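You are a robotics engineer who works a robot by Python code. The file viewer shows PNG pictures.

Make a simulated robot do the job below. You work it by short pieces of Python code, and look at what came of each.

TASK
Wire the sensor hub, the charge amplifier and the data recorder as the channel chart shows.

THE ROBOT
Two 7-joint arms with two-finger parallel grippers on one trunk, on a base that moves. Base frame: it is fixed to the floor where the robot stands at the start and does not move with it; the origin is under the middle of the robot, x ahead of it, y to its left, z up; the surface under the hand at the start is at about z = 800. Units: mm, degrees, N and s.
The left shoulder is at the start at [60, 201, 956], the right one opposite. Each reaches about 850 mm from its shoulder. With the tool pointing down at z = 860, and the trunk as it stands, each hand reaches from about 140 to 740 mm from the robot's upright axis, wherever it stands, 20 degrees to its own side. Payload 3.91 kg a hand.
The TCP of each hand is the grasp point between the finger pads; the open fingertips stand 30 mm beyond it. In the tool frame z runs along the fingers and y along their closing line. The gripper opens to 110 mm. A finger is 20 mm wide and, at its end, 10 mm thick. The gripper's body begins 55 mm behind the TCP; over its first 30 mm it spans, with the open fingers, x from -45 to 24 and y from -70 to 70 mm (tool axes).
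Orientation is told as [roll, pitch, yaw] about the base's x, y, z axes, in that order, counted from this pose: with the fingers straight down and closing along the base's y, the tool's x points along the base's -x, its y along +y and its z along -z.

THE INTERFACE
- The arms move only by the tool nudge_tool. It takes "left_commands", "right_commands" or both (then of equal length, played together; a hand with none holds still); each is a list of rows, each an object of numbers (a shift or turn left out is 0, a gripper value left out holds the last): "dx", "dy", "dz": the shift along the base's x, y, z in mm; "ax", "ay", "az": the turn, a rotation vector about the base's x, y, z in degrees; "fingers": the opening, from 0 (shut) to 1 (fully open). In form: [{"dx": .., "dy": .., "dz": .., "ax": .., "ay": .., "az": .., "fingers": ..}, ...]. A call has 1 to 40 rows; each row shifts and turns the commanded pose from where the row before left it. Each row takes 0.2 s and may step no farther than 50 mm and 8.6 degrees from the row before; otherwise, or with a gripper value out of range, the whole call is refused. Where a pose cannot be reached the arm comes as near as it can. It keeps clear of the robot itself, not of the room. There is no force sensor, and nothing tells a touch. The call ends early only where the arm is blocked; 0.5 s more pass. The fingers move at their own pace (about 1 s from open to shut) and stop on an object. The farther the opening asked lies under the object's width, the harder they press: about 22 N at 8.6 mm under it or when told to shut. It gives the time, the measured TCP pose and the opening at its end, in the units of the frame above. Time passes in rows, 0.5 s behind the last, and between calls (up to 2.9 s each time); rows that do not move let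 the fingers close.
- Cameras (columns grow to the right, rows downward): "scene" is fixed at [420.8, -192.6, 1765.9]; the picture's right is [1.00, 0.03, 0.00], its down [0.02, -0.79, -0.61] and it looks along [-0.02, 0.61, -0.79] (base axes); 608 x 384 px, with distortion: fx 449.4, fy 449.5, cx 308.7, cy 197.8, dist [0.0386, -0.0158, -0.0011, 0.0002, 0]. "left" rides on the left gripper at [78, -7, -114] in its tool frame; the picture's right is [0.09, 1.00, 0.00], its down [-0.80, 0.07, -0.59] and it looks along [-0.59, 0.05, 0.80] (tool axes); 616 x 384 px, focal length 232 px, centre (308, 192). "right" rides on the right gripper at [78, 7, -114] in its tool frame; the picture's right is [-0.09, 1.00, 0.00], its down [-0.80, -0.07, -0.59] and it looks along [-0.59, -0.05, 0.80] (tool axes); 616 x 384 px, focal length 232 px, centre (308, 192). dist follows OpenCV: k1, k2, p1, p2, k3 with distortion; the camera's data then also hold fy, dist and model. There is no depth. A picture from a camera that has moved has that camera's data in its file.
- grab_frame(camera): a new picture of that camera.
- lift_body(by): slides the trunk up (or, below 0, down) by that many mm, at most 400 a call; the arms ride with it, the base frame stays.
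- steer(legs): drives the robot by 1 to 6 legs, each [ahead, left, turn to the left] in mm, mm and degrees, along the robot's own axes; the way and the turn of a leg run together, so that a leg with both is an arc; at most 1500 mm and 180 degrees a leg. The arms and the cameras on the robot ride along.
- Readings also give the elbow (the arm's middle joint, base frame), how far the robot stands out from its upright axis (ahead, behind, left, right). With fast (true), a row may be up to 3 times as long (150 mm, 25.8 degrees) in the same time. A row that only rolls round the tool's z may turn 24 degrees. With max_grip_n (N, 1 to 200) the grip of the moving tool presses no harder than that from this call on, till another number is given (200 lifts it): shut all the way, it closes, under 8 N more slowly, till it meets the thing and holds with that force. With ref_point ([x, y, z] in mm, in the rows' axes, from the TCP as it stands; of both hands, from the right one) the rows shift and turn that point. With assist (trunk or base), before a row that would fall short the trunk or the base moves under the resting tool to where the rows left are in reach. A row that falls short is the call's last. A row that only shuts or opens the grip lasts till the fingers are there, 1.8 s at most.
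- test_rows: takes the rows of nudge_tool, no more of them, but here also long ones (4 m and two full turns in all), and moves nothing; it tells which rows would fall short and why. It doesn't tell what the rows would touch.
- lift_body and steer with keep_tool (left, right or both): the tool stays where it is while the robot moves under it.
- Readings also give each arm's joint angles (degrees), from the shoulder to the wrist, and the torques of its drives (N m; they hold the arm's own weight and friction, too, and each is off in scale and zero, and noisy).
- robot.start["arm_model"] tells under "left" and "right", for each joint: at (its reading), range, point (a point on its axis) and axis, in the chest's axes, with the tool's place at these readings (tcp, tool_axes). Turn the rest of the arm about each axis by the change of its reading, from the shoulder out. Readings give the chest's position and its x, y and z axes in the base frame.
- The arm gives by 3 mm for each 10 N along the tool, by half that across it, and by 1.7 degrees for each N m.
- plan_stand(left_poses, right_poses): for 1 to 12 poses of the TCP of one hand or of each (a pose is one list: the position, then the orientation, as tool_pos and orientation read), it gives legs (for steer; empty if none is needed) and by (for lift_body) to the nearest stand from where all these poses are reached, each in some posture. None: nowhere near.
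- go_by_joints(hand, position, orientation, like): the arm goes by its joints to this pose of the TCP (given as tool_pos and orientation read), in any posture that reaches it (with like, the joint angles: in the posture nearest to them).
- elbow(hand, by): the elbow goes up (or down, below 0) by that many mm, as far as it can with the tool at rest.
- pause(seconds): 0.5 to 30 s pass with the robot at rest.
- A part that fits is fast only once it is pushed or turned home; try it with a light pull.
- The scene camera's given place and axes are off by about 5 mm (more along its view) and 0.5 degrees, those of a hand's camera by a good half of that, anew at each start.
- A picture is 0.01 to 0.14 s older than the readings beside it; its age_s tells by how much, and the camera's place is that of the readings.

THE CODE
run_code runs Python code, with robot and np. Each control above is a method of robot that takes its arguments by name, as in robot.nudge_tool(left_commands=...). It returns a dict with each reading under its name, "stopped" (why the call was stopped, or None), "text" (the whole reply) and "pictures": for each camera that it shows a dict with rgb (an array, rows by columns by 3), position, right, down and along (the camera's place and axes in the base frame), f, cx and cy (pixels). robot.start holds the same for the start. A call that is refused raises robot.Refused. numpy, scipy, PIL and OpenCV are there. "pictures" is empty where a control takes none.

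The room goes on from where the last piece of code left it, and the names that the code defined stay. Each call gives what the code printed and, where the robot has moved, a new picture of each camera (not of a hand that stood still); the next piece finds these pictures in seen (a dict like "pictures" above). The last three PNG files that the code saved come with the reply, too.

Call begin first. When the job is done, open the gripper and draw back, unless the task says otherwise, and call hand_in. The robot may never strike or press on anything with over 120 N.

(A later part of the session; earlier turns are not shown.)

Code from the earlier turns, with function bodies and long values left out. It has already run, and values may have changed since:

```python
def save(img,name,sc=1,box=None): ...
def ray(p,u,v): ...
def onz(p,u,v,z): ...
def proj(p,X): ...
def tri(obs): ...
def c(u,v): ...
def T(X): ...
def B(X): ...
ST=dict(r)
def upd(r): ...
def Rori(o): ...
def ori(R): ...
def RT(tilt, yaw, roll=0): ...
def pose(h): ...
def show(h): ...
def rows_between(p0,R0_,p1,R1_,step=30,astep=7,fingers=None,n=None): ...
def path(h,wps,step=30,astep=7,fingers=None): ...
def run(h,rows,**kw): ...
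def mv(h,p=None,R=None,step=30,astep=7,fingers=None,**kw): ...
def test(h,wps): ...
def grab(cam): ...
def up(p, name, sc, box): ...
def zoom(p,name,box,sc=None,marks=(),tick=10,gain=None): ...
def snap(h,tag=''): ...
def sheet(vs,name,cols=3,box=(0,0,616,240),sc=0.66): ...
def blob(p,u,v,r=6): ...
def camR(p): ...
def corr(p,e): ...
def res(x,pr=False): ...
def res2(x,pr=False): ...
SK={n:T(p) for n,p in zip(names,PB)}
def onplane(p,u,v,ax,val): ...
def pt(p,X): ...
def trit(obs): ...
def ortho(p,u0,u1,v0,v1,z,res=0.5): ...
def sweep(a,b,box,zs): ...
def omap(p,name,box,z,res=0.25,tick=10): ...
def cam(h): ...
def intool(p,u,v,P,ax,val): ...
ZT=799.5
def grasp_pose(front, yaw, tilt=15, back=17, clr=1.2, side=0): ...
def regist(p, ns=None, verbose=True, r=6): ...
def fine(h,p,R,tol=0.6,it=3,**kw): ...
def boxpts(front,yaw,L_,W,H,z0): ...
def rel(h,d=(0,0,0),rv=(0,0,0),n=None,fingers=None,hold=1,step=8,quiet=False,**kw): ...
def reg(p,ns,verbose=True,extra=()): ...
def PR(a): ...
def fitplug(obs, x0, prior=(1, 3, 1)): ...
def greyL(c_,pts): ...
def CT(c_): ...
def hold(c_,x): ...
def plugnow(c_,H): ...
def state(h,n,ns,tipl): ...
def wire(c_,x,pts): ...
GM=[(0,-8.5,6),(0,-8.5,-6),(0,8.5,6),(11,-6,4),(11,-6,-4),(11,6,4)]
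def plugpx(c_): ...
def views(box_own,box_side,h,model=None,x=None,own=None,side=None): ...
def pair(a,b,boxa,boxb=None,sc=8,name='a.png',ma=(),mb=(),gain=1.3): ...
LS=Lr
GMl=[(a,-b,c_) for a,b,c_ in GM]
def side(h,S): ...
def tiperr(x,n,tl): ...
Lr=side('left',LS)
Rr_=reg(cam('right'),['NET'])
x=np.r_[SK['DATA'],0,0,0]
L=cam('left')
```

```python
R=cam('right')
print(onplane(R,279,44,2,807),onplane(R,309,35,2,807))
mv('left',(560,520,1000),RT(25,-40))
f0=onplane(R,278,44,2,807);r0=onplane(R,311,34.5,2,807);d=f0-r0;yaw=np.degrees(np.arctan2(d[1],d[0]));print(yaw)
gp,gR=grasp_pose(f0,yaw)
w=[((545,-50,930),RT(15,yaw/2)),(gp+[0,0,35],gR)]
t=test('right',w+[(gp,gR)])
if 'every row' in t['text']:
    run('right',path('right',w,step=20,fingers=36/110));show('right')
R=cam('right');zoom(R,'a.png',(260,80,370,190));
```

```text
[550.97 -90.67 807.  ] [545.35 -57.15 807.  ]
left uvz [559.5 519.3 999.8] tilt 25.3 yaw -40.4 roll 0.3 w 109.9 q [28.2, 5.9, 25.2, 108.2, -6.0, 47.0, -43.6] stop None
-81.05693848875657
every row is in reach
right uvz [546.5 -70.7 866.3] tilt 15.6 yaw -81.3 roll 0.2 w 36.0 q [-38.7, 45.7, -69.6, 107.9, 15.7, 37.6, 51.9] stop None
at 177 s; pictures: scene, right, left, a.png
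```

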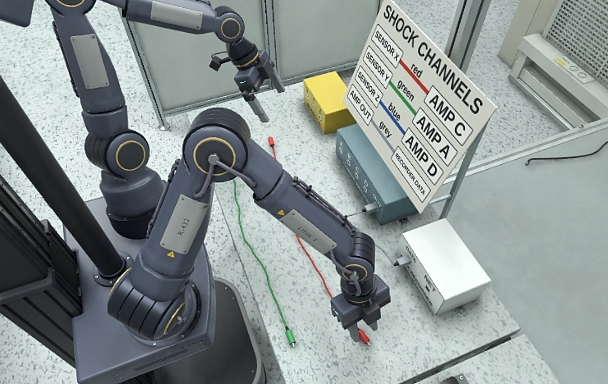

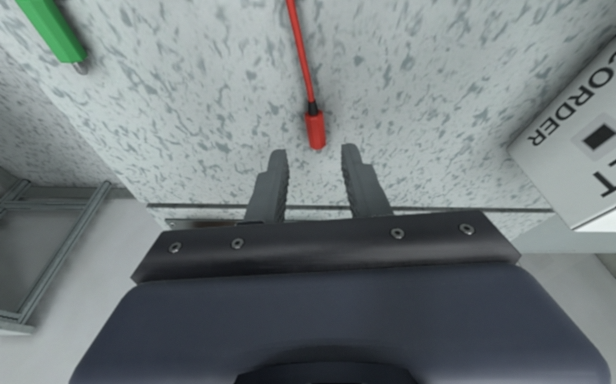

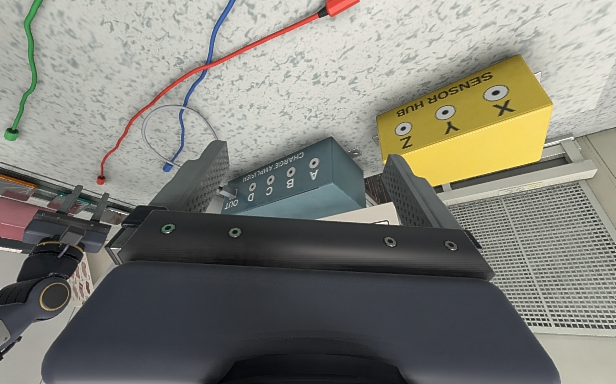

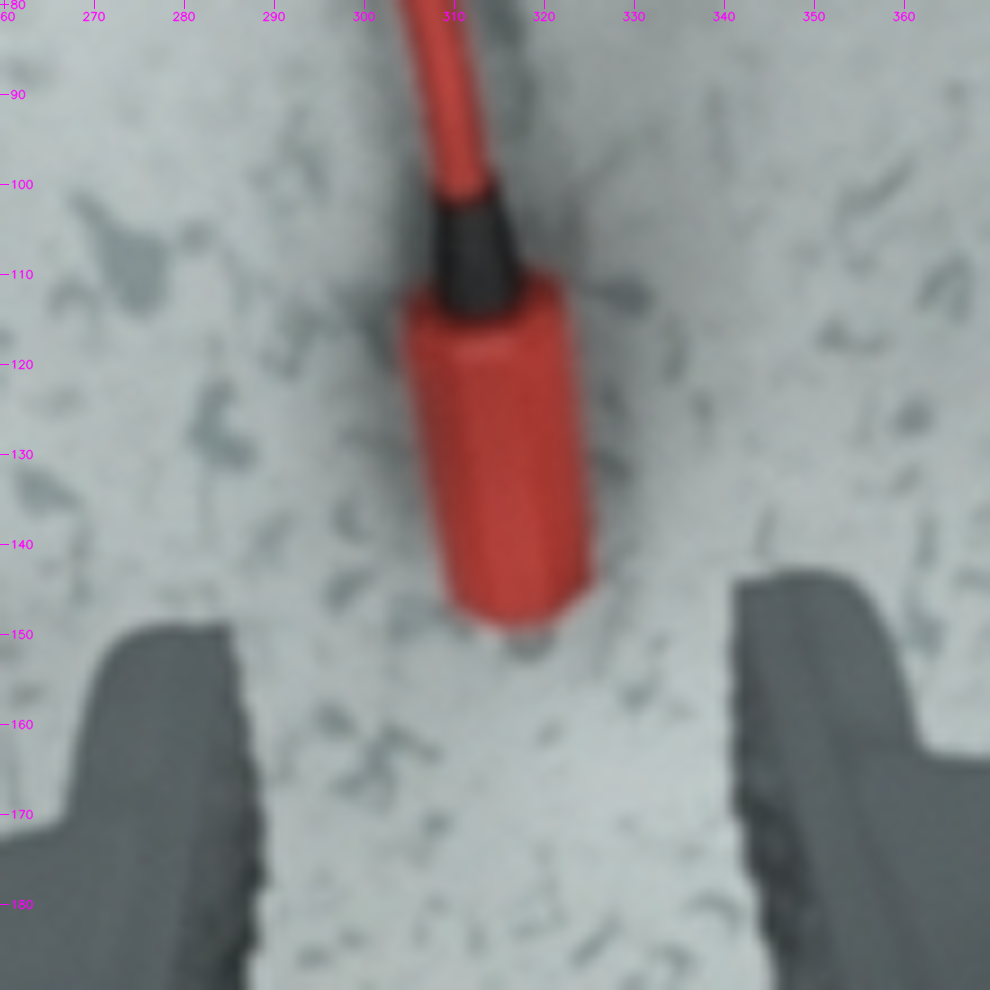

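```python
def locate(c_,ft,sr):
    a=onplane(c_,*ft,2,ZT+14.2);b=onplane(c_,*sr,2,ZT+7.2);d=a-b
    yaw=np.degrees(np.arctan2(d[1],d[0]));print('front',a,'rear',b,'len',np.hypot(d[0],d[1]).round(1),'yaw',yaw.round(1));return a,yaw
fr,yaw=locate(R,(317.3,149.3),(310.9,100.5))
print(onplane(R,304.3,116,2,809.6),onplane(R,322.7,114.5,2,809.6))
gp,gR=grasp_pose(fr,yaw,back=17);print(gp)
def descend(h,gp,gR):
    mv(h,gp+[0,0,8],gR,step=9,astep=3)
    d=gp-pose(h)[0];rel(h,d,step=3)
    e=gp[2]-pose(h)[0][2]
    if e<-0.9: rel(h,(0,0,0.7*e),n=1)
def grip(h):
    run(h,[{'fingers':w/110} for w in (28,22,18)]+[{'fingers':0.0}]+[{'dx':0.}]*2);show(h)
descend('right',gp,gR)
Ra=cam('right');grip('right');Rb=cam('right')
pair(Ra,Rb,(280,125,350,205))
```

```text
front [553.51 -90.48 813.7 ] rear [545.58 -52.32 806.7 ] len 39.0 yaw -78.3
[541.52 -62.92 809.6 ] [554.68 -61.04 809.6 ]
[548.47 -66.23 832.27]
right uvz [548.7 -67.5 838.4] tilt 14.6 yaw -78.3 roll 0.0 w 36.0 q [-34.5, 46.8, -64.5, 108.6, 17.0, 33.4, 48.9] stop None
right uvz [550.2 -64.9 831.2] tilt 14.6 yaw -78.3 roll 0.0 w 36.0 q [-33.9, 47.4, -63.7, 108.7, 17.5, 32.5, 49.0] stop None
right uvz [550.2 -64.4 831.6] tilt 14.6 yaw -78.2 roll -0.2 w 12.5 q [-34.1, 47.6, -63.8, 108.6, 17.4, 32.8, 49.1] stop None
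at 181 s; pictures: scene, right, a.png
```

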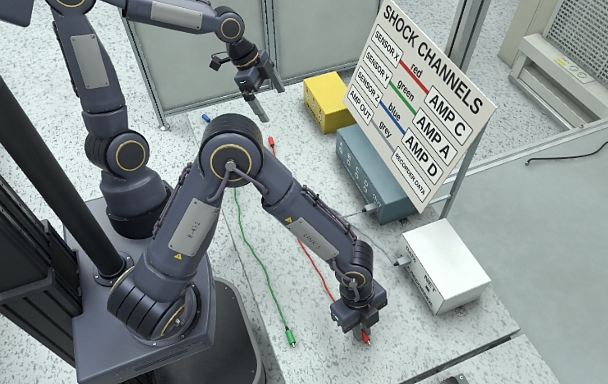

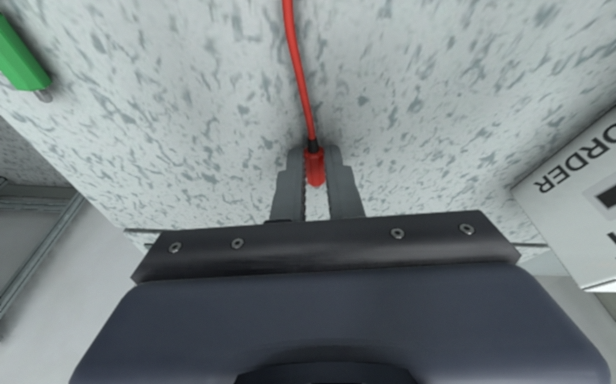

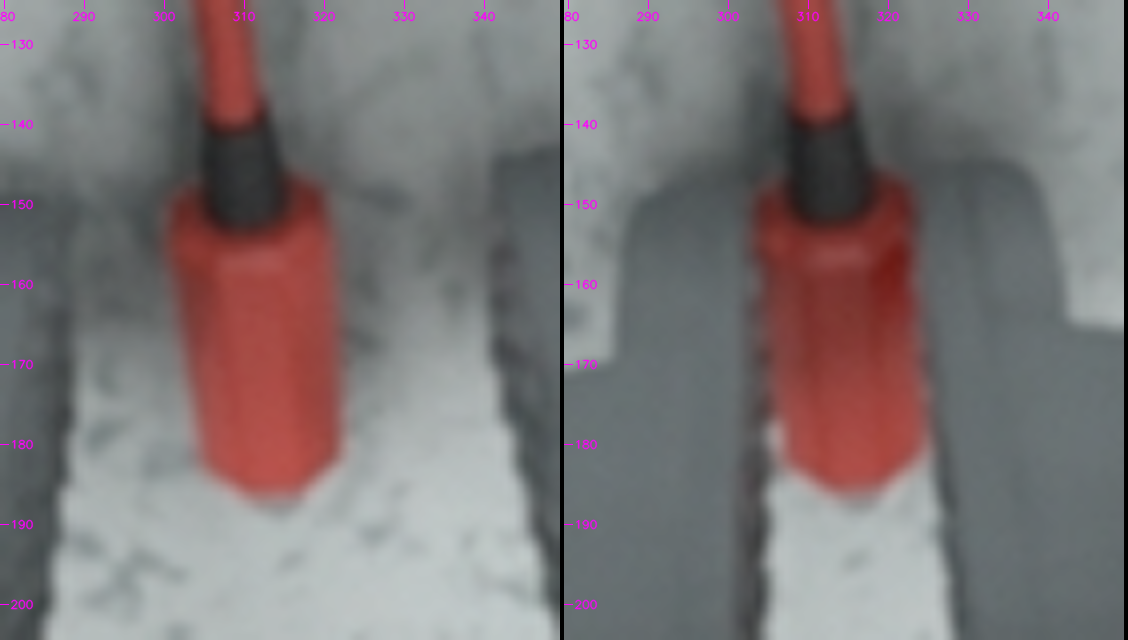

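```python
rel('right',(0,5,40),step=10)
Rc=cam('right')
mv('left',(580,600,1000),RT(35,-60),fingers=75/110)
w=[((535,40,980),RT(15,-60)),((520,160,1050),RT(15,-35)),((530,300,1030),RT(15,-10)),((600,315,930),RT(15,0)),((664,310.2,869.7),RT(15,0))]
t=test('right',w)
if 'every row' in t['text']:
    run('right',path('right',w,step=20));show('right')
R=cam('right');pair(Rc,R,(280,125,350,215))
```

```text
right uvz [549.1 -57.2 873.5] tilt 14.5 yaw -78.2 roll -0.2 w 12.5 q [-40.2, 44.4, -69.1, 107.6, 14.5, 39.2, 51.0] stop None
left uvz [580.3 598.8 999.7] tilt 34.7 yaw -60.0 roll -0.4 w 74.6 q [44.9, 14.7, 26.5, 93.2, 10.4, 61.9, -86.7] stop None
every row is in reach
right uvz [663.7 308.7 866.6] tilt 15.2 yaw -0.0 roll 0.2 w 12.5 q [-53.4, 61.6, -42.1, 79.8, 17.1, 43.7, 16.0] stop None
at 192 s; pictures: scene, right, left, a.png
```

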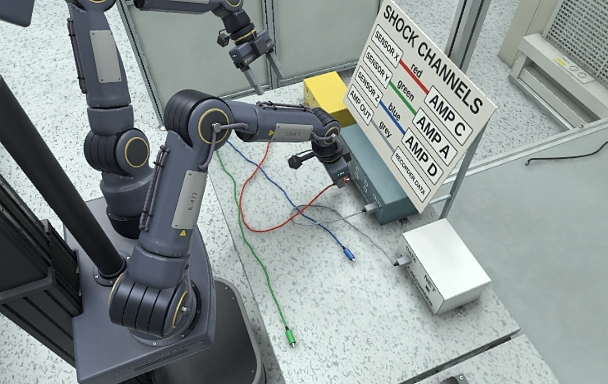

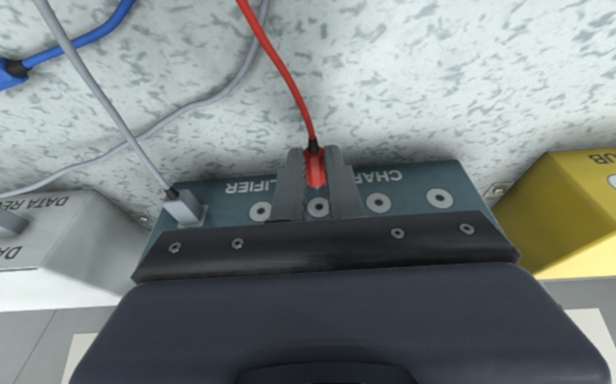

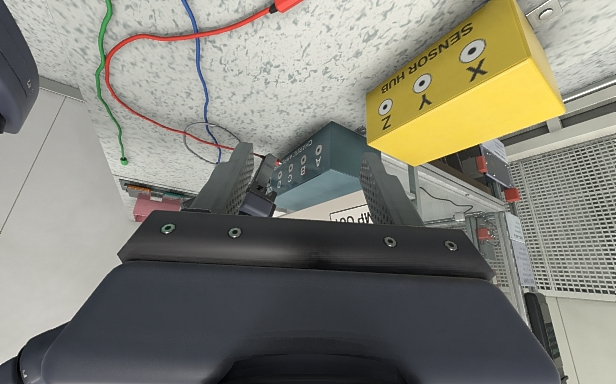

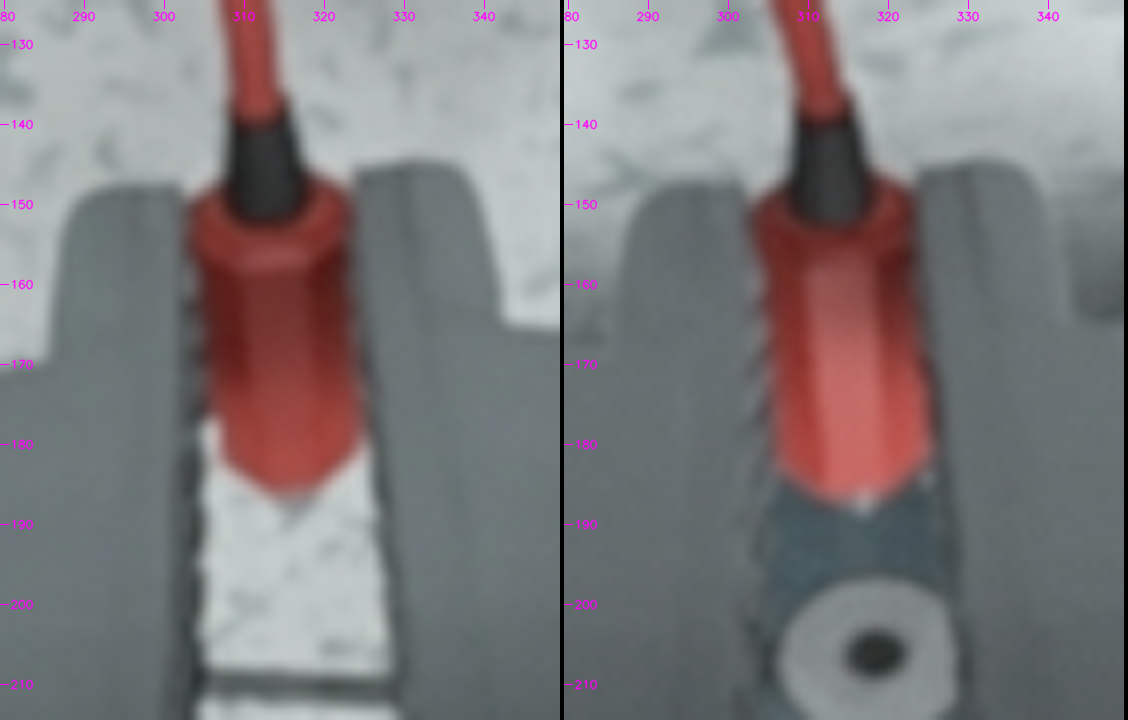

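```python
w=[((650,470,920),RT(45,-78)),((652,410,872),RT(45,-78))]
t=test('left',w)
if 'every row' in t['text']:
    run('left',path('left',w,step=20,fingers=75/110));show('left')
rel('right',(6,1,2),hold=2)
L=cam('left');R=cam('right');regist(L,['A','B','C','D']);regist(R,['A','B','C','D'])
zoom(R,'a.png',(285,125,345,215),gain=1.3);zoom(L,'b.png',(280,150,375,210),gain=1.3);
```

```text
every row is in reach
left uvz [651.2 409.5 870.2] tilt 44.8 yaw -77.7 roll 0.0 w 74.6 q [27.9, 44.2, 29.9, 92.1, 6.7, 41.3, -90.8] stop None
right uvz [669.7 309.  869.7] tilt 15.2 yaw -0.0 roll 0.1 w 12.5 q [-52.9, 61.9, -42.2, 78.4, 16.9, 44.6, 16.1] stop None
   A [404.16 158.28  45.     2.2   -0.03]
   B [360.96 175.82   2.31  -4.88   2.69]
   C [344.44 182.03   8.53   1.51  -0.41]
   D [324.47 198.01 224.16  -2.83   9.19]
   A [444.36 179.63 344.48   5.49  -9.75]
   B [377.51 195.35  39.34   0.34   1.41]
   C [317.28 199.75  38.12   0.24   1.51]
   D [258.35 204.18  36.42   0.04   1.66]
at 195 s; pictures: scene, right, left, a.png, b.png
```

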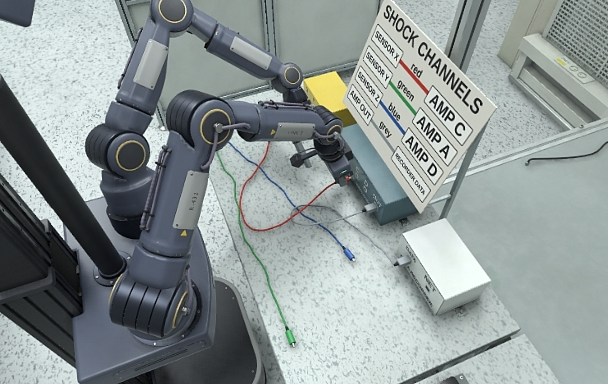

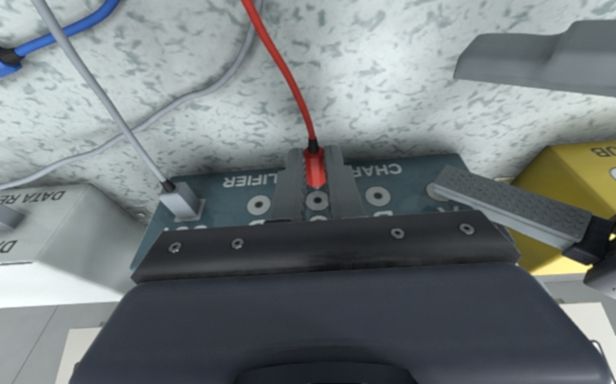

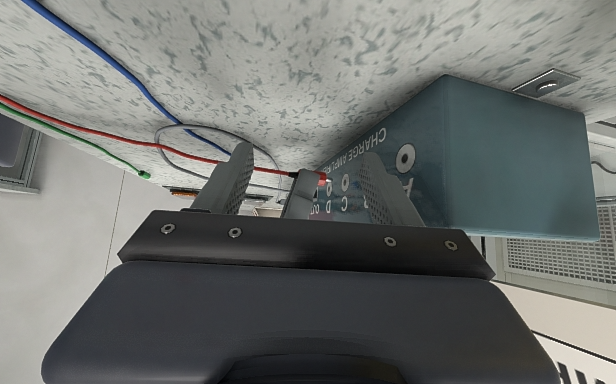

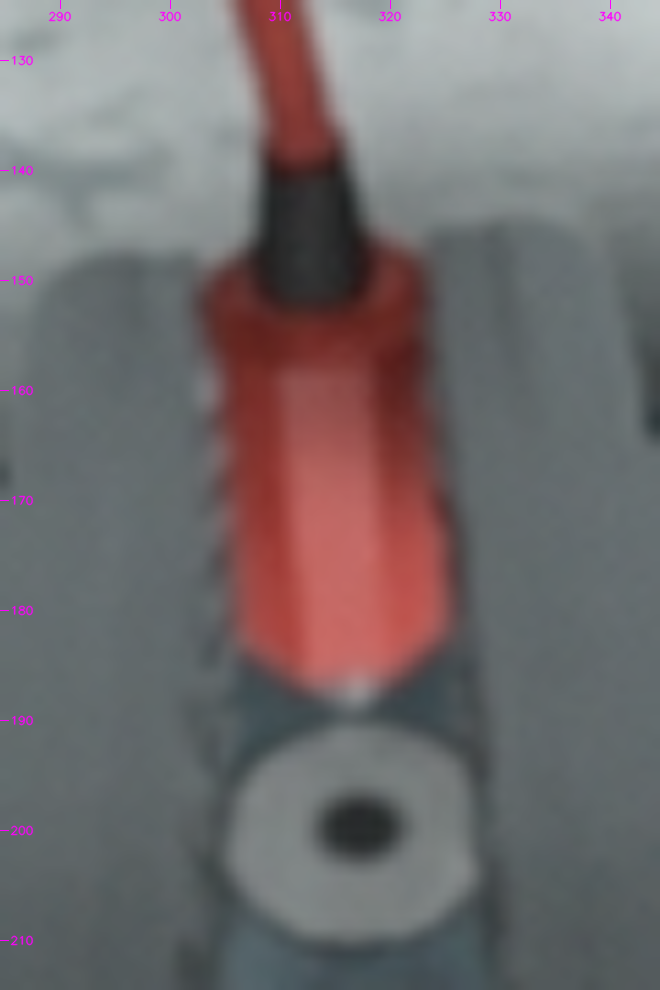

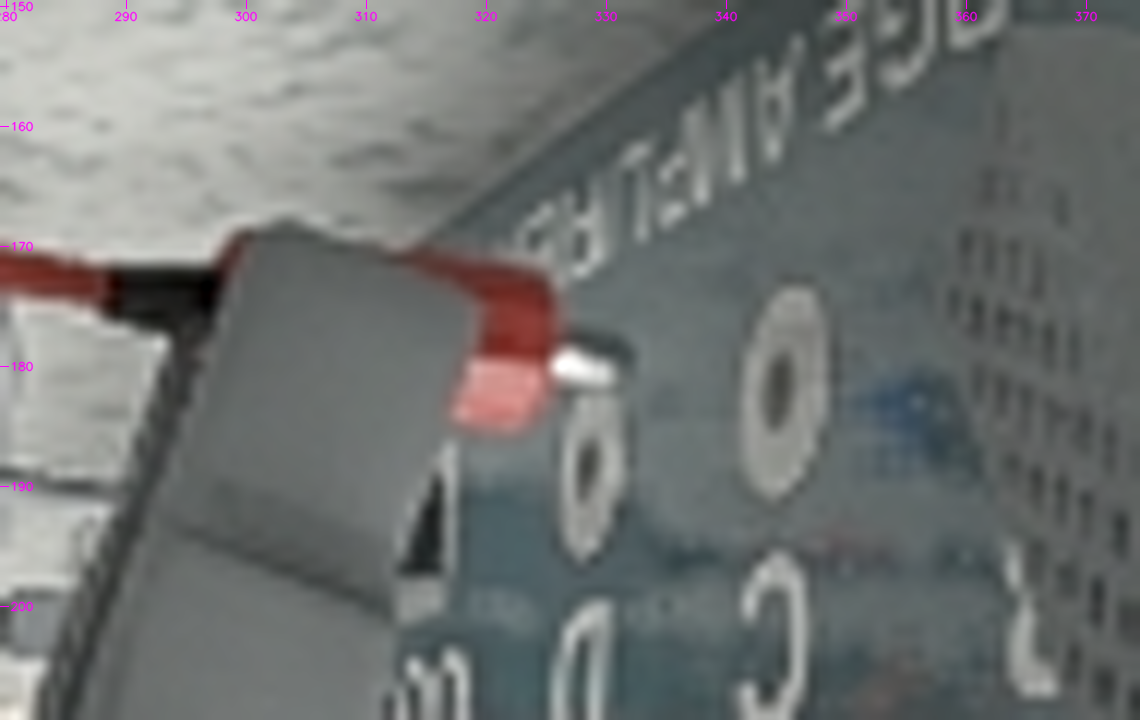

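```python
a_,s_=6.6,2.75
Rr_=reg(R,['B','C','D']);LS=reg(L,['A'],extra=[('C',345,181.9),('D',328.8,188.6)])
obs=[(Rr_,(0,-s_,a_),(312.7,187.7)),(Rr_,(0,s_,a_),(319.3,187.2)),(Rr_,(-28,-s_,a_),(309.8,158.3)),(Rr_,(-28,s_,a_),(318.2,157.8)),
 (Rr_,(0,-a_,s_),(306.6,183.3)),(Rr_,(0,a_,s_),(325.4,181.6)),(Rr_,(-40,0,0),(311.8,138)),
 (LS,(0,a_,s_),(325.8,179.8)),(LS,(0,a_,-s_),(325.9,174.8)),(LS,(9,0,0),(332.3,179.8)),(LS,(-40,0,0),(287.5,173.8))]
x=fitplug(obs,[696,310,844,0,0,0],prior=(3,3,1))
OM=[(0,-s_,a_),(0,s_,a_),(0,-a_,s_),(0,a_,s_),(9,0,0),(-40,0,0)]
OS=[(0,a_,s_),(0,a_,-s_),(0,0,a_),(0,0,-a_),(9,0,0),(-40,0,0)]
HP=hold(Rr_,x);print(tiperr(x,'C',9))
pair(Rr_,LS,(290,130,340,212),(282,160,356,200),ma=[q+((0,255,0),) for q in wire(Rr_,x,OM)],mb=[q+((0,255,0),) for q in wire(LS,x,OS)],sc=9)
```

```text
reg ['B', 'C', 'D'] [-0.15 -1.02  0.46  0.08  0.    0.09] res px 0.04
reg ['A', 'C', 'D'] [-1.48 -0.07 -0.95 -0.1  -0.14 -0.03] res px 0.3
plug [695.37 310.24 843.61  -1.81   0.8   -0.1 ] res [-0.2 -0.7  0.7 -1.  -0.2  0.7 -0.1  0.4  0.4  0.2 -0.8  0.2  0.  -0.9
  0.3  0.4  0.5  0.4 -0.5  0.3  0.7  0.3]
[-15.45   0.02  -0.62]
at 195 s; pictures: a.png
```

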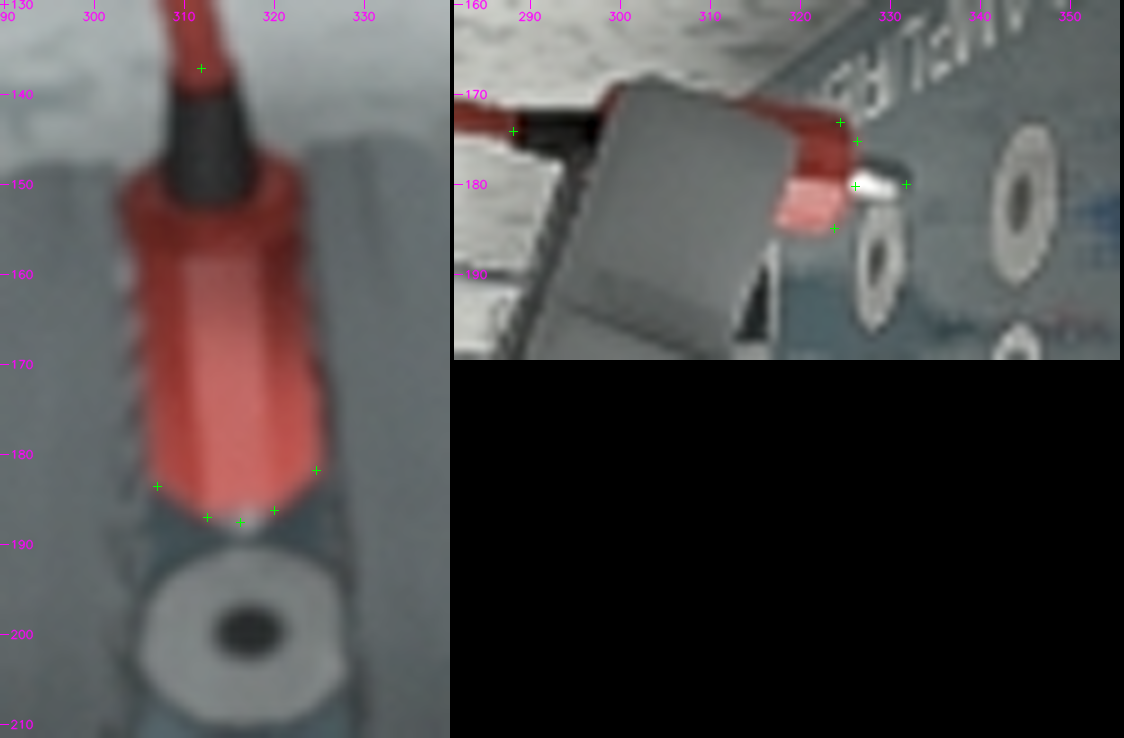

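```python
def approach(h,n,ns,tl,stand=-3.0,tol=0.5,it=6):
    for i in range(it):
        c_,x=state(h,n,ns,tl);e=tiperr(x,n,tl)
        if abs(e[0]-stand)<1.6 and np.abs(e[1:]).max()<tol: break
        du=stand-e[0]; du=min(du,9) if du>0 else du
        if abs(du)<1: du=0.2
        rel(h,(du,-0.6*e[1],-0.6*e[2]),n=max(1,int(abs(du)/3)),hold=2,quiet=True)
    else:
        c_,x=state(h,n,ns,tl);e=tiperr(x,n,tl)
    return c_,x,e
G=lambda ms:[q+((0,255,0),) for q in ms]
Rr_,x,e=approach('right','C',['B','D'],9)
Lr=side('left',LS);pair(Rr_,Lr,(290,130,340,212),(282,160,356,200),ma=G(wire(Rr_,x,OM)),mb=G(wire(Lr,x,OS)),sc=9,name='b.png')
if np.abs(e[1:]).max()<0.6:
    rel('right',(3.5-e[0],-0.5*e[1],-0.5*e[2]),n=4,hold=2)
    Rr_,x=state('right','C',['B','D'],9);print(ST['right_joint torques'])
    Lr=side('left',LS);pair(Rr_,Lr,(290,130,340,212),(282,160,356,200),ma=G(wire(Rr_,x,OM)),mb=G(wire(Lr,x,OS)),sc=9)
```

```text
reg ['B', 'D'] [-0.1  -1.02  0.45  0.07 -0.01  0.1 ] res px 0.04
front-socket [-24.46   0.06  -0.73] tip-socket [-15.46   0.05  -0.61] roll,pitch,yaw [-1.82  0.8  -0.11]
reg ['B', 'D'] [-0.44 -0.44  0.09  0.04 -0.03  0.08] res px 0.03
front-socket [-15.56   0.59  -0.35] tip-socket [-6.57  0.55 -0.24] roll,pitch,yaw [-1.97  0.67 -0.21]
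reg ['B', 'D'] [-0.51 -0.2  -0.13  0.02 -0.04  0.07] res px 0.02
front-socket [-12.34  -0.63  -0.55] tip-socket [-3.34 -0.65 -0.42] roll,pitch,yaw [-1.94  0.8  -0.14]
reg ['B', 'D'] [ 0.2   0.25 -0.88 -0.01  0.02  0.08] res px 0.02
front-socket [-11.57  -0.65  -0.22] tip-socket [-2.57 -0.67 -0.1 ] roll,pitch,yaw [-1.87  0.75 -0.11]
reg ['B', 'D'] [ 0.2   0.28 -0.92 -0.02  0.02  0.08] res px 0.02
front-socket [-11.57  -0.65  -0.26] tip-socket [-2.57 -0.66 -0.14] roll,pitch,yaw [-1.87  0.76 -0.1 ]
reg ['B', 'D'] [-0.05 -0.48  0.48  0.04 -0.    0.05] res px 0.02
front-socket [-11.6    0.72  -0.1 ] tip-socket [-2.6   0.69  0.02] roll,pitch,yaw [-1.94  0.77 -0.19]
reg ['B', 'D'] [-0.06 -0.47  0.57  0.04 -0.01  0.07] res px 0.02
front-socket [-10.99   0.68  -0.05] tip-socket [-1.99  0.65  0.07] roll,pitch,yaw [-1.93  0.77 -0.2 ]
at 200 s; pictures: scene, right, b.png
```

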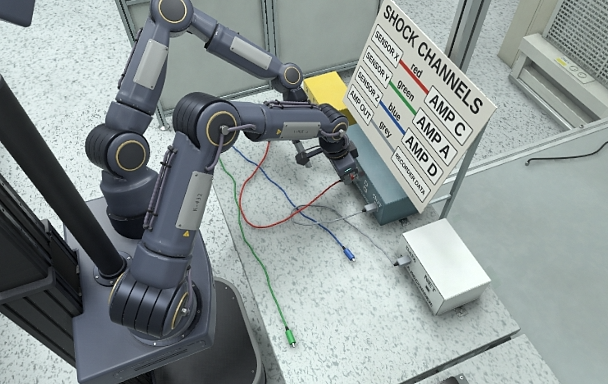

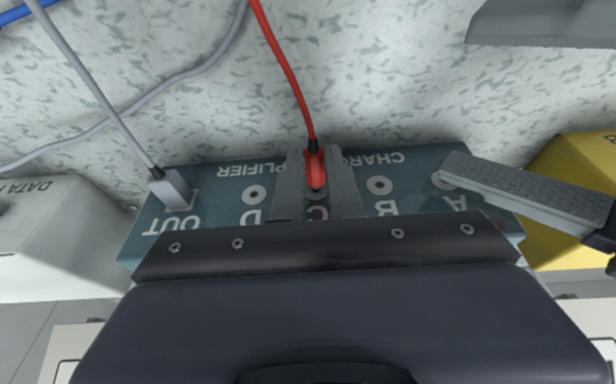

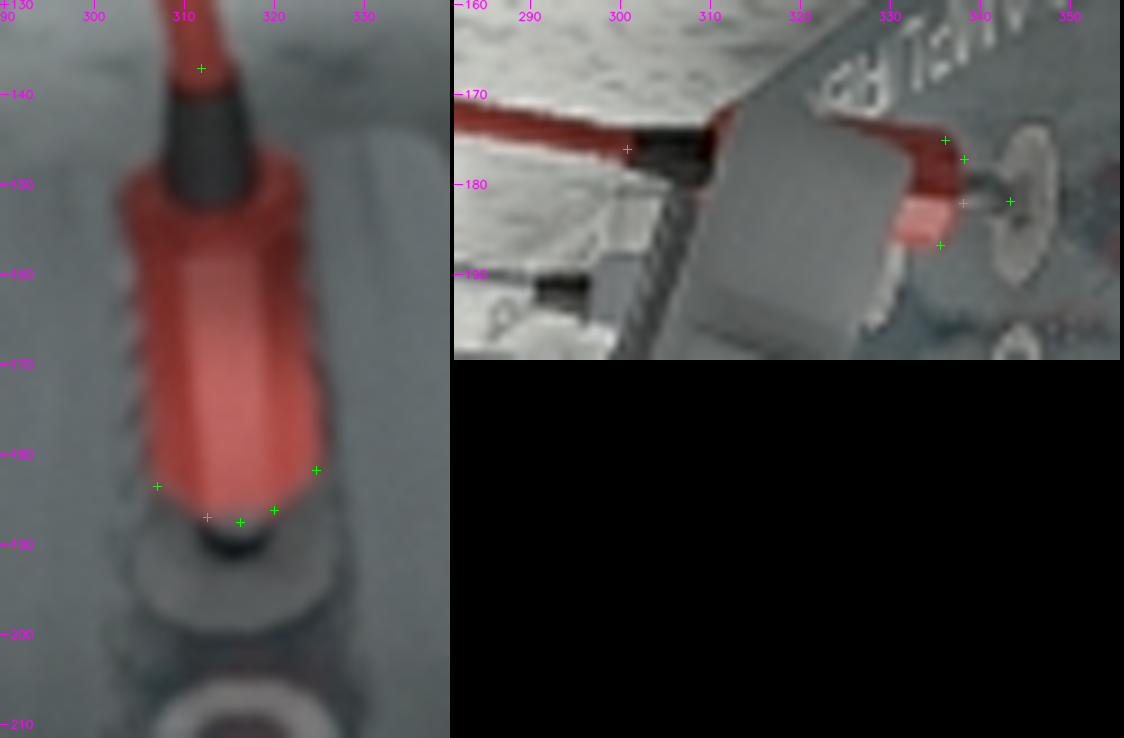

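```python
rel('right',(6,-0.1,0),n=4,hold=2)
Rr_,x=state('right','C',['B','D'],9);print(ST['right_joint torques'])
Lr=side('left',LS);pair(Rr_,Lr,(290,130,340,212),(282,160,356,200),ma=G(wire(Rr_,x,OM)),mb=G(wire(Lr,x,OS)),sc=9)
```

```text
right uvz [687.7 309.1 870.4] tilt 15.0 yaw -0.0 roll 0.3 w 12.5 q [-50.3, 63.5, -41.7, 73.4, 16.8, 47.3, 15.9] stop None
reg ['B', 'D'] [-1.65 -0.47 -0.17  0.03 -0.09  0.03] res px 0.01
front-socket [-6.88 -0.01  0.35] tip-socket [ 2.11 -0.04  0.43] roll,pitch,yaw [-1.92  0.5  -0.2 ]
[-4.06, -17.47, -2.84, -6.22, -0.19, -0.97, -0.02]
at 201 s; pictures: scene, right, a.png
```

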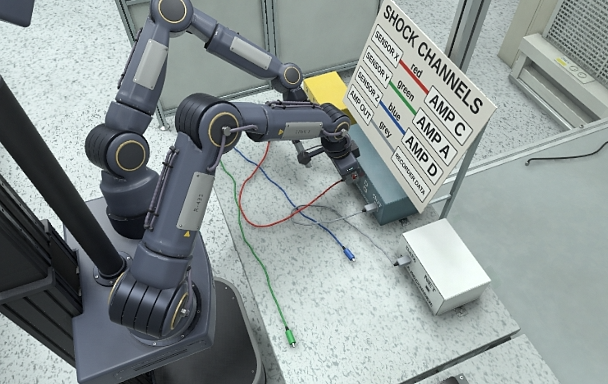

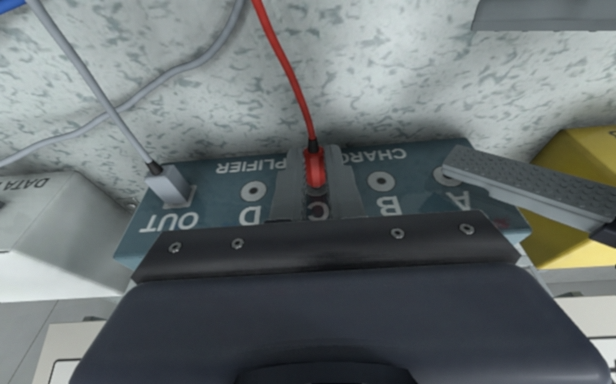

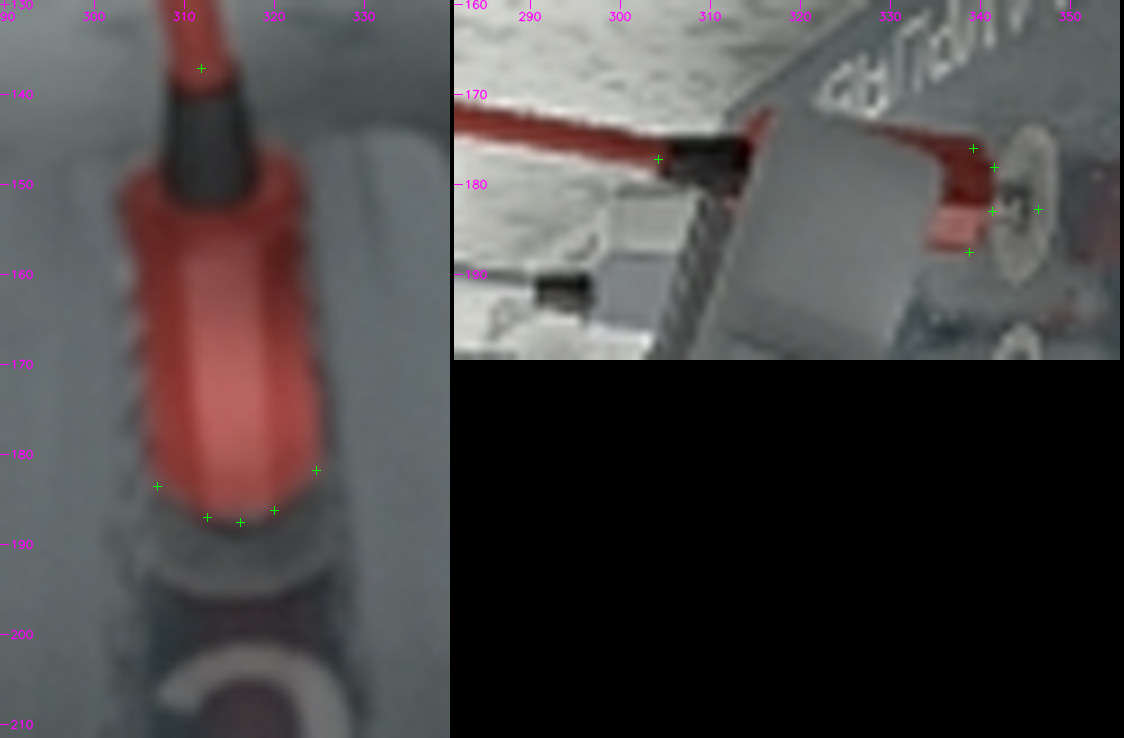

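```python
def push(h,n,ns,tl,steps):
    for d in steps:
        rel(h,(d,0,0),n=max(1,int(round(abs(d)/1.5))),hold=2,quiet=True)
        c_=reg(cam(h),ns,verbose=False);x=plugnow(c_,HP)
        print('cmd %+.1f'%d,'front-socket',x[:3]-SK[n],'rpy',x[3:],'tq',ST[h+'_joint torques'][3:6],'w',ST[h+'_width'])
    return c_,x
Rr_,x=push('right','C',['B','D'],9,(4,3,3,2.5))
Lr=side('left',LS);pair(Rr_,Lr,(290,130,340,212),(282,160,356,200),ma=G(wire(Rr_,x,OM)),mb=G(wire(Lr,np.r_[SK['C'],0,0,0],OS)),sc=9)
```

```text
cmd +4.0 front-socket [-4.95 -0.05  0.47] rpy [-1.95  0.14 -0.16] tq [-8.14, -0.4, -2.15] w 12.5
cmd +3.0 front-socket [-3.85 -0.03  0.44] rpy [-2.03 -0.02 -0.24] tq [-9.02, -0.4, -2.74] w 12.5
cmd +3.0 front-socket [ 0.1  -0.01  0.42] rpy [-2.16 -0.05 -0.28] tq [-9.02, -0.17, -3.06] w 12.5
cmd +2.5 front-socket [ 0.17 -0.02  0.31] rpy [-2.21 -0.39 -0.27] tq [-10.64, -0.27, -4.35] w 12.5
at 205 s; pictures: scene, right, a.png
```

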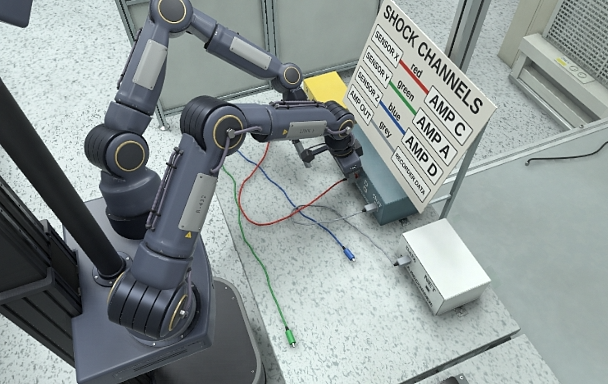

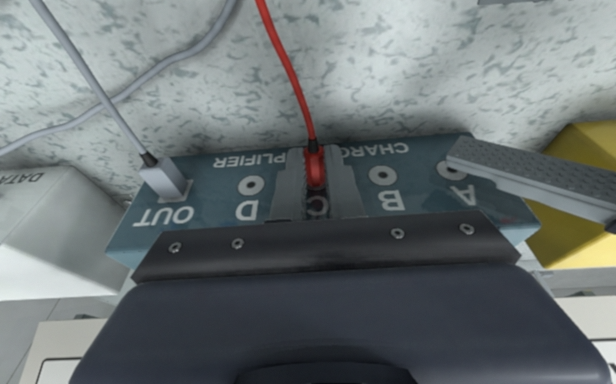

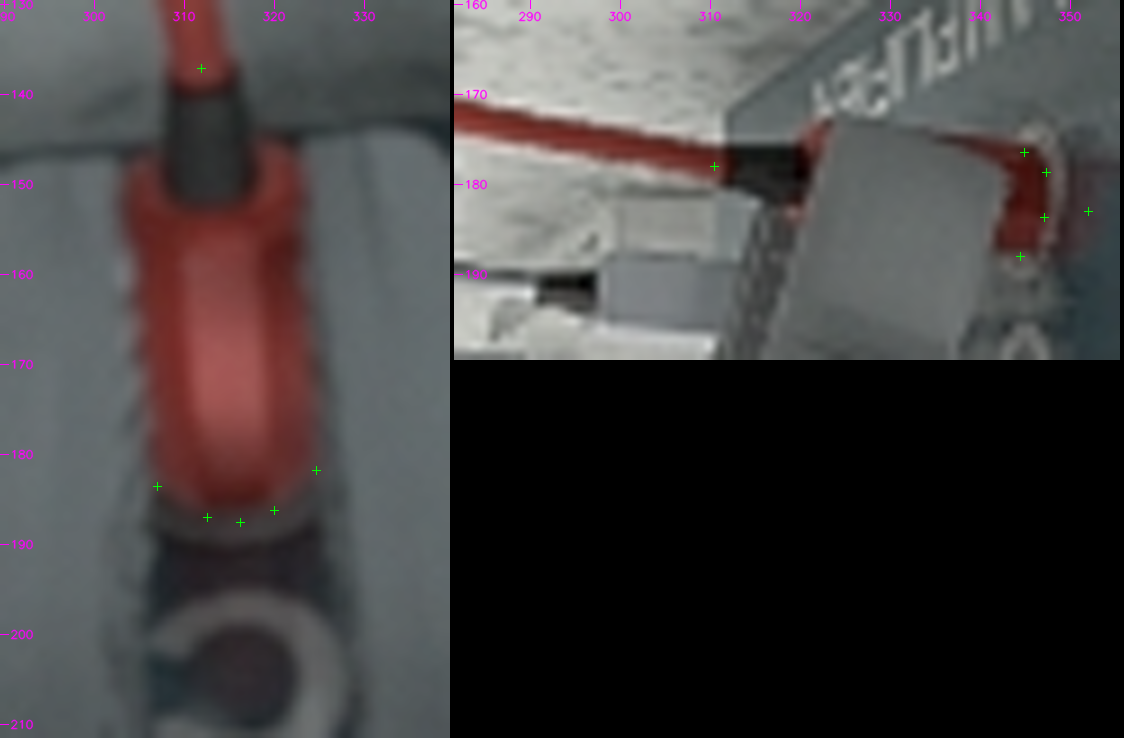

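```python
Rr_,x=push('right','C',['B','D'],9,(-7,-1.8,4.5))
def release(h):
    rel(h,(-2,0,0),n=1,hold=0,quiet=True)
    run(h,[{'fingers':28/110}]+[{'dx':0.}]*2);show(h)
    rel(h,(-10,0,40),step=10)
release('right')
Lr=side('left',LS);Rr_=reg(cam('right'),['B','D']);x=np.r_[SK['C'],0,0,0]
pair(Rr_,Lr,(285,100,345,180),(282,160,356,200),ma=G(wire(Rr_,x,OM)),mb=G(wire(Lr,x,OS)),sc=9)
```

```text
cmd -7.0 front-socket [ 0.07 -0.05  0.29] rpy [-2.02  0.51 -0.24] tq [-6.23, 0.09, -0.98] w 12.5
cmd -1.8 front-socket [-0.02 -0.06  0.31] rpy [-1.94  0.83 -0.25] tq [-4.83, 0.33, 0.25] w 12.5
cmd +4.5 front-socket [ 0.03 -0.05  0.31] rpy [-2.    0.36 -0.23] tq [-7.4, -0.08, -1.47] w 12.5
right uvz [695.4 310.  870.2] tilt 14.8 yaw 0.1 roll -0.0 w 27.5 q [-49.4, 64.5, -41.5, 71.1, 16.5, 48.5, 16.2] stop None
right uvz [685.5 309.9 909.2] tilt 14.9 yaw 0.1 roll -0.0 w 27.5 q [-51.8, 60.3, -42.7, 71.6, 14.9, 52.5, 17.0] stop None
reg ['B', 'D'] [ 0.03 -0.99 -0.01  0.07 -0.01  0.06] res px 0.03
at 212 s; pictures: scene, right, a.png
```

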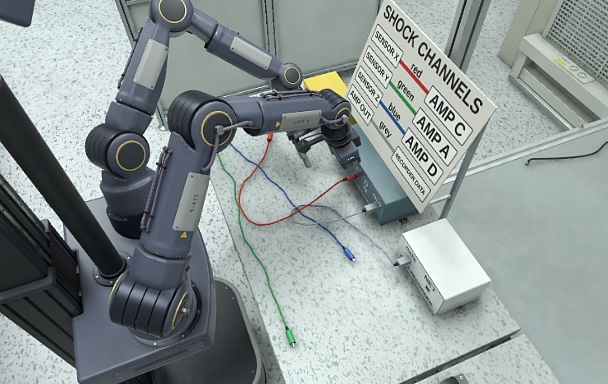

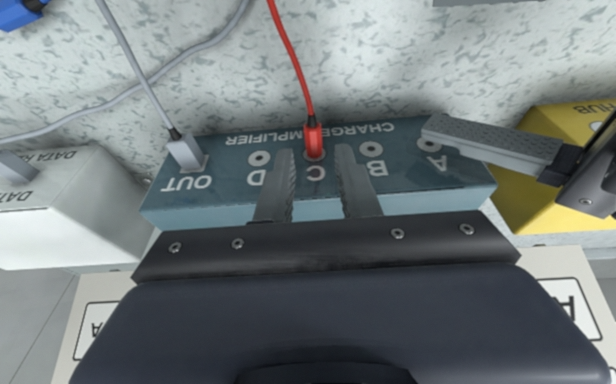

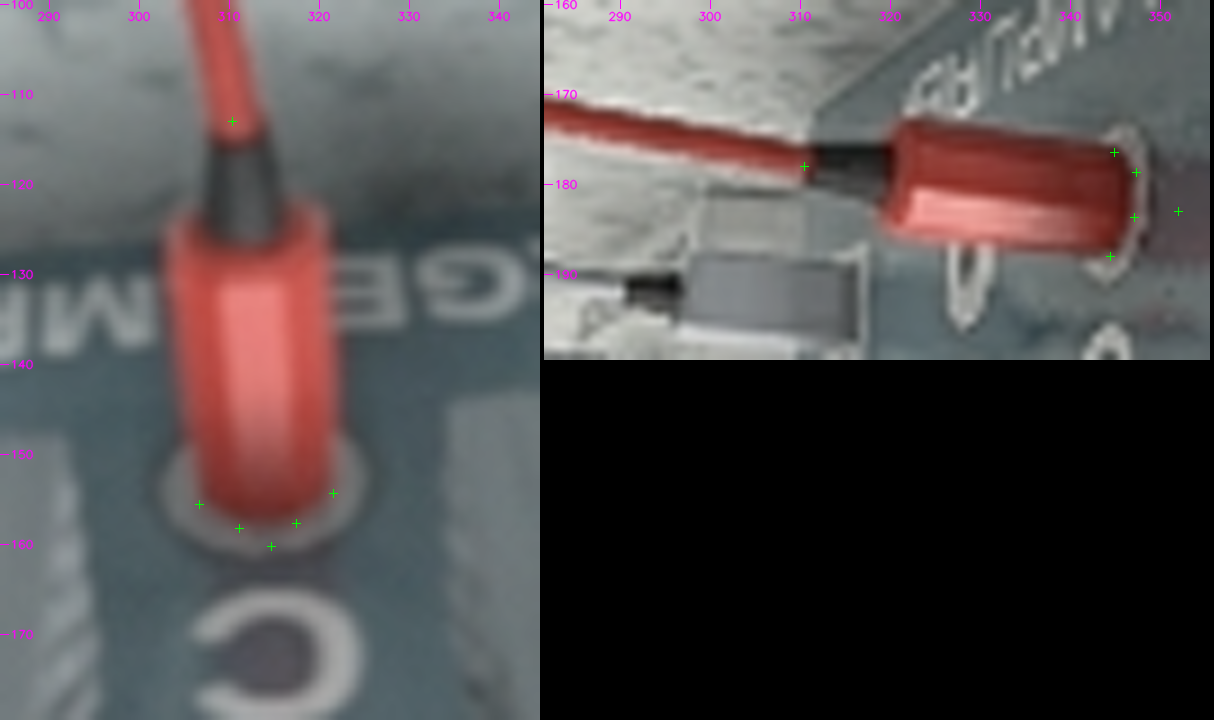

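```python
run('right',path('right',[((640,290,960),RT(15,0)),((560,200,1000),RT(20,0))],fingers=75/110));show('right')
run('left',path('left',[((640,440,940),RT(40,-70)),((570,540,960),RT(15,0))],fingers=75/110));show('left')
L=cam('left');zoom(L,'a.png',(250,40,450,180));
```

```text
right uvz [ 560.7  199.  1000.6] tilt 20.3 yaw -0.4 roll 0.4 w 74.9 q [-75.9, 29.9, -60.6, 106.2, 1.1, 44.9, 17.5] stop None
left uvz [569.8 542.2 958.9] tilt 15.0 yaw 0.2 roll -0.0 w 74.6 q [-3.9, 12.2, -4.9, 107.9, -25.6, 46.6, 12.6] stop None
at 217 s; pictures: scene, right, left, a.png
```

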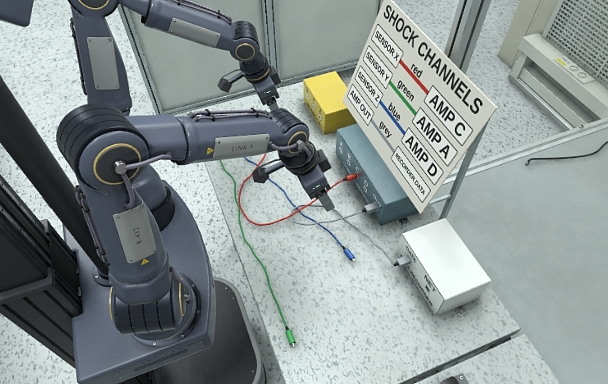

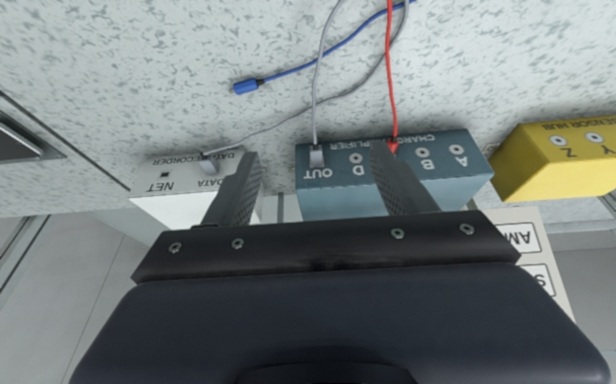

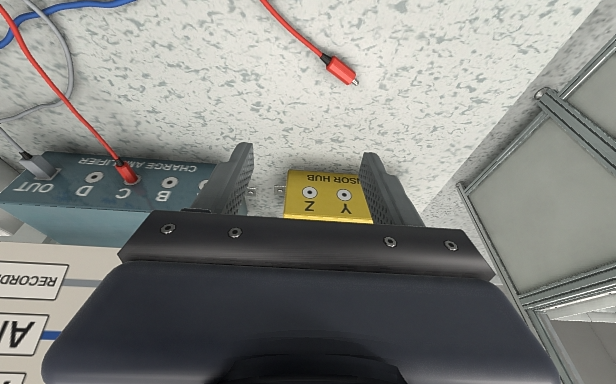

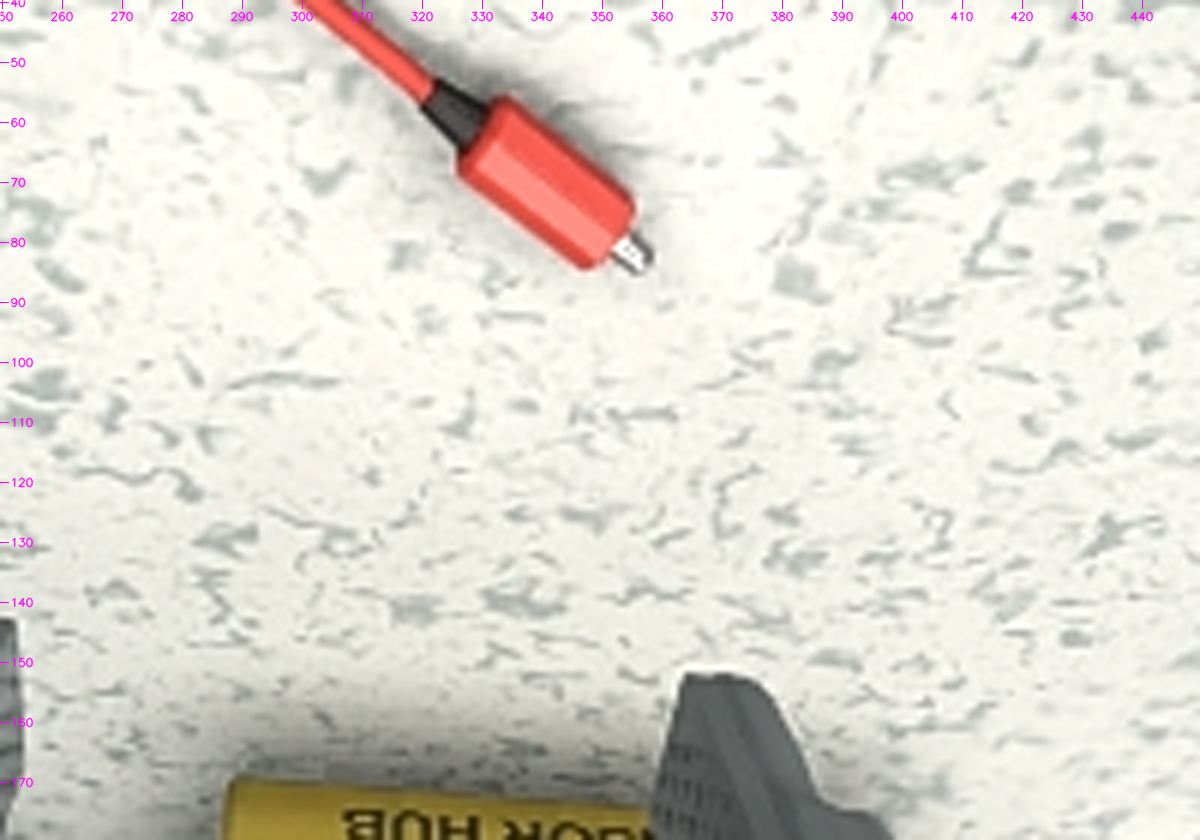

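```python
ZT=799.3
def hover(h,c_,tip,sr,via=None,w=36):
    a=onplane(c_,*tip,2,ZT+6.8);b=onplane(c_,*sr,2,ZT+6.8);d=a-b;yaw=np.degrees(np.arctan2(d[1],d[0]));l=np.linalg.norm(d)
    fr=a-d/l*9.5;print('front',fr,'yaw',yaw.round(1),'len',l.round(1))
    gp,gR=grasp_pose(fr,yaw);wp=(via or [])+[(gp+[0,0,30],gR)]
    t=test(h,wp+[(gp,gR)])
    if 'every row' in t['text']:
        run(h,path(h,wp,step=20,fingers=w/110));show(h)
    c2=cam(h);zoom(c2,'a.png',(260,80,370,190));return c2
L=hover('left',L,(357.5,84),(321,55))
```

```text
front [573.67 583.86 806.1 ] yaw 60.0 len 49.1
every row is in reach
left uvz [559.  559.2 863.4] tilt 15.0 yaw 59.8 roll 0.3 w 35.6 q [-16.8, 27.8, -22.9, 111.4, -37.1, 38.8, 84.6] stop None
at 219 s; pictures: scene, left, a.png
```

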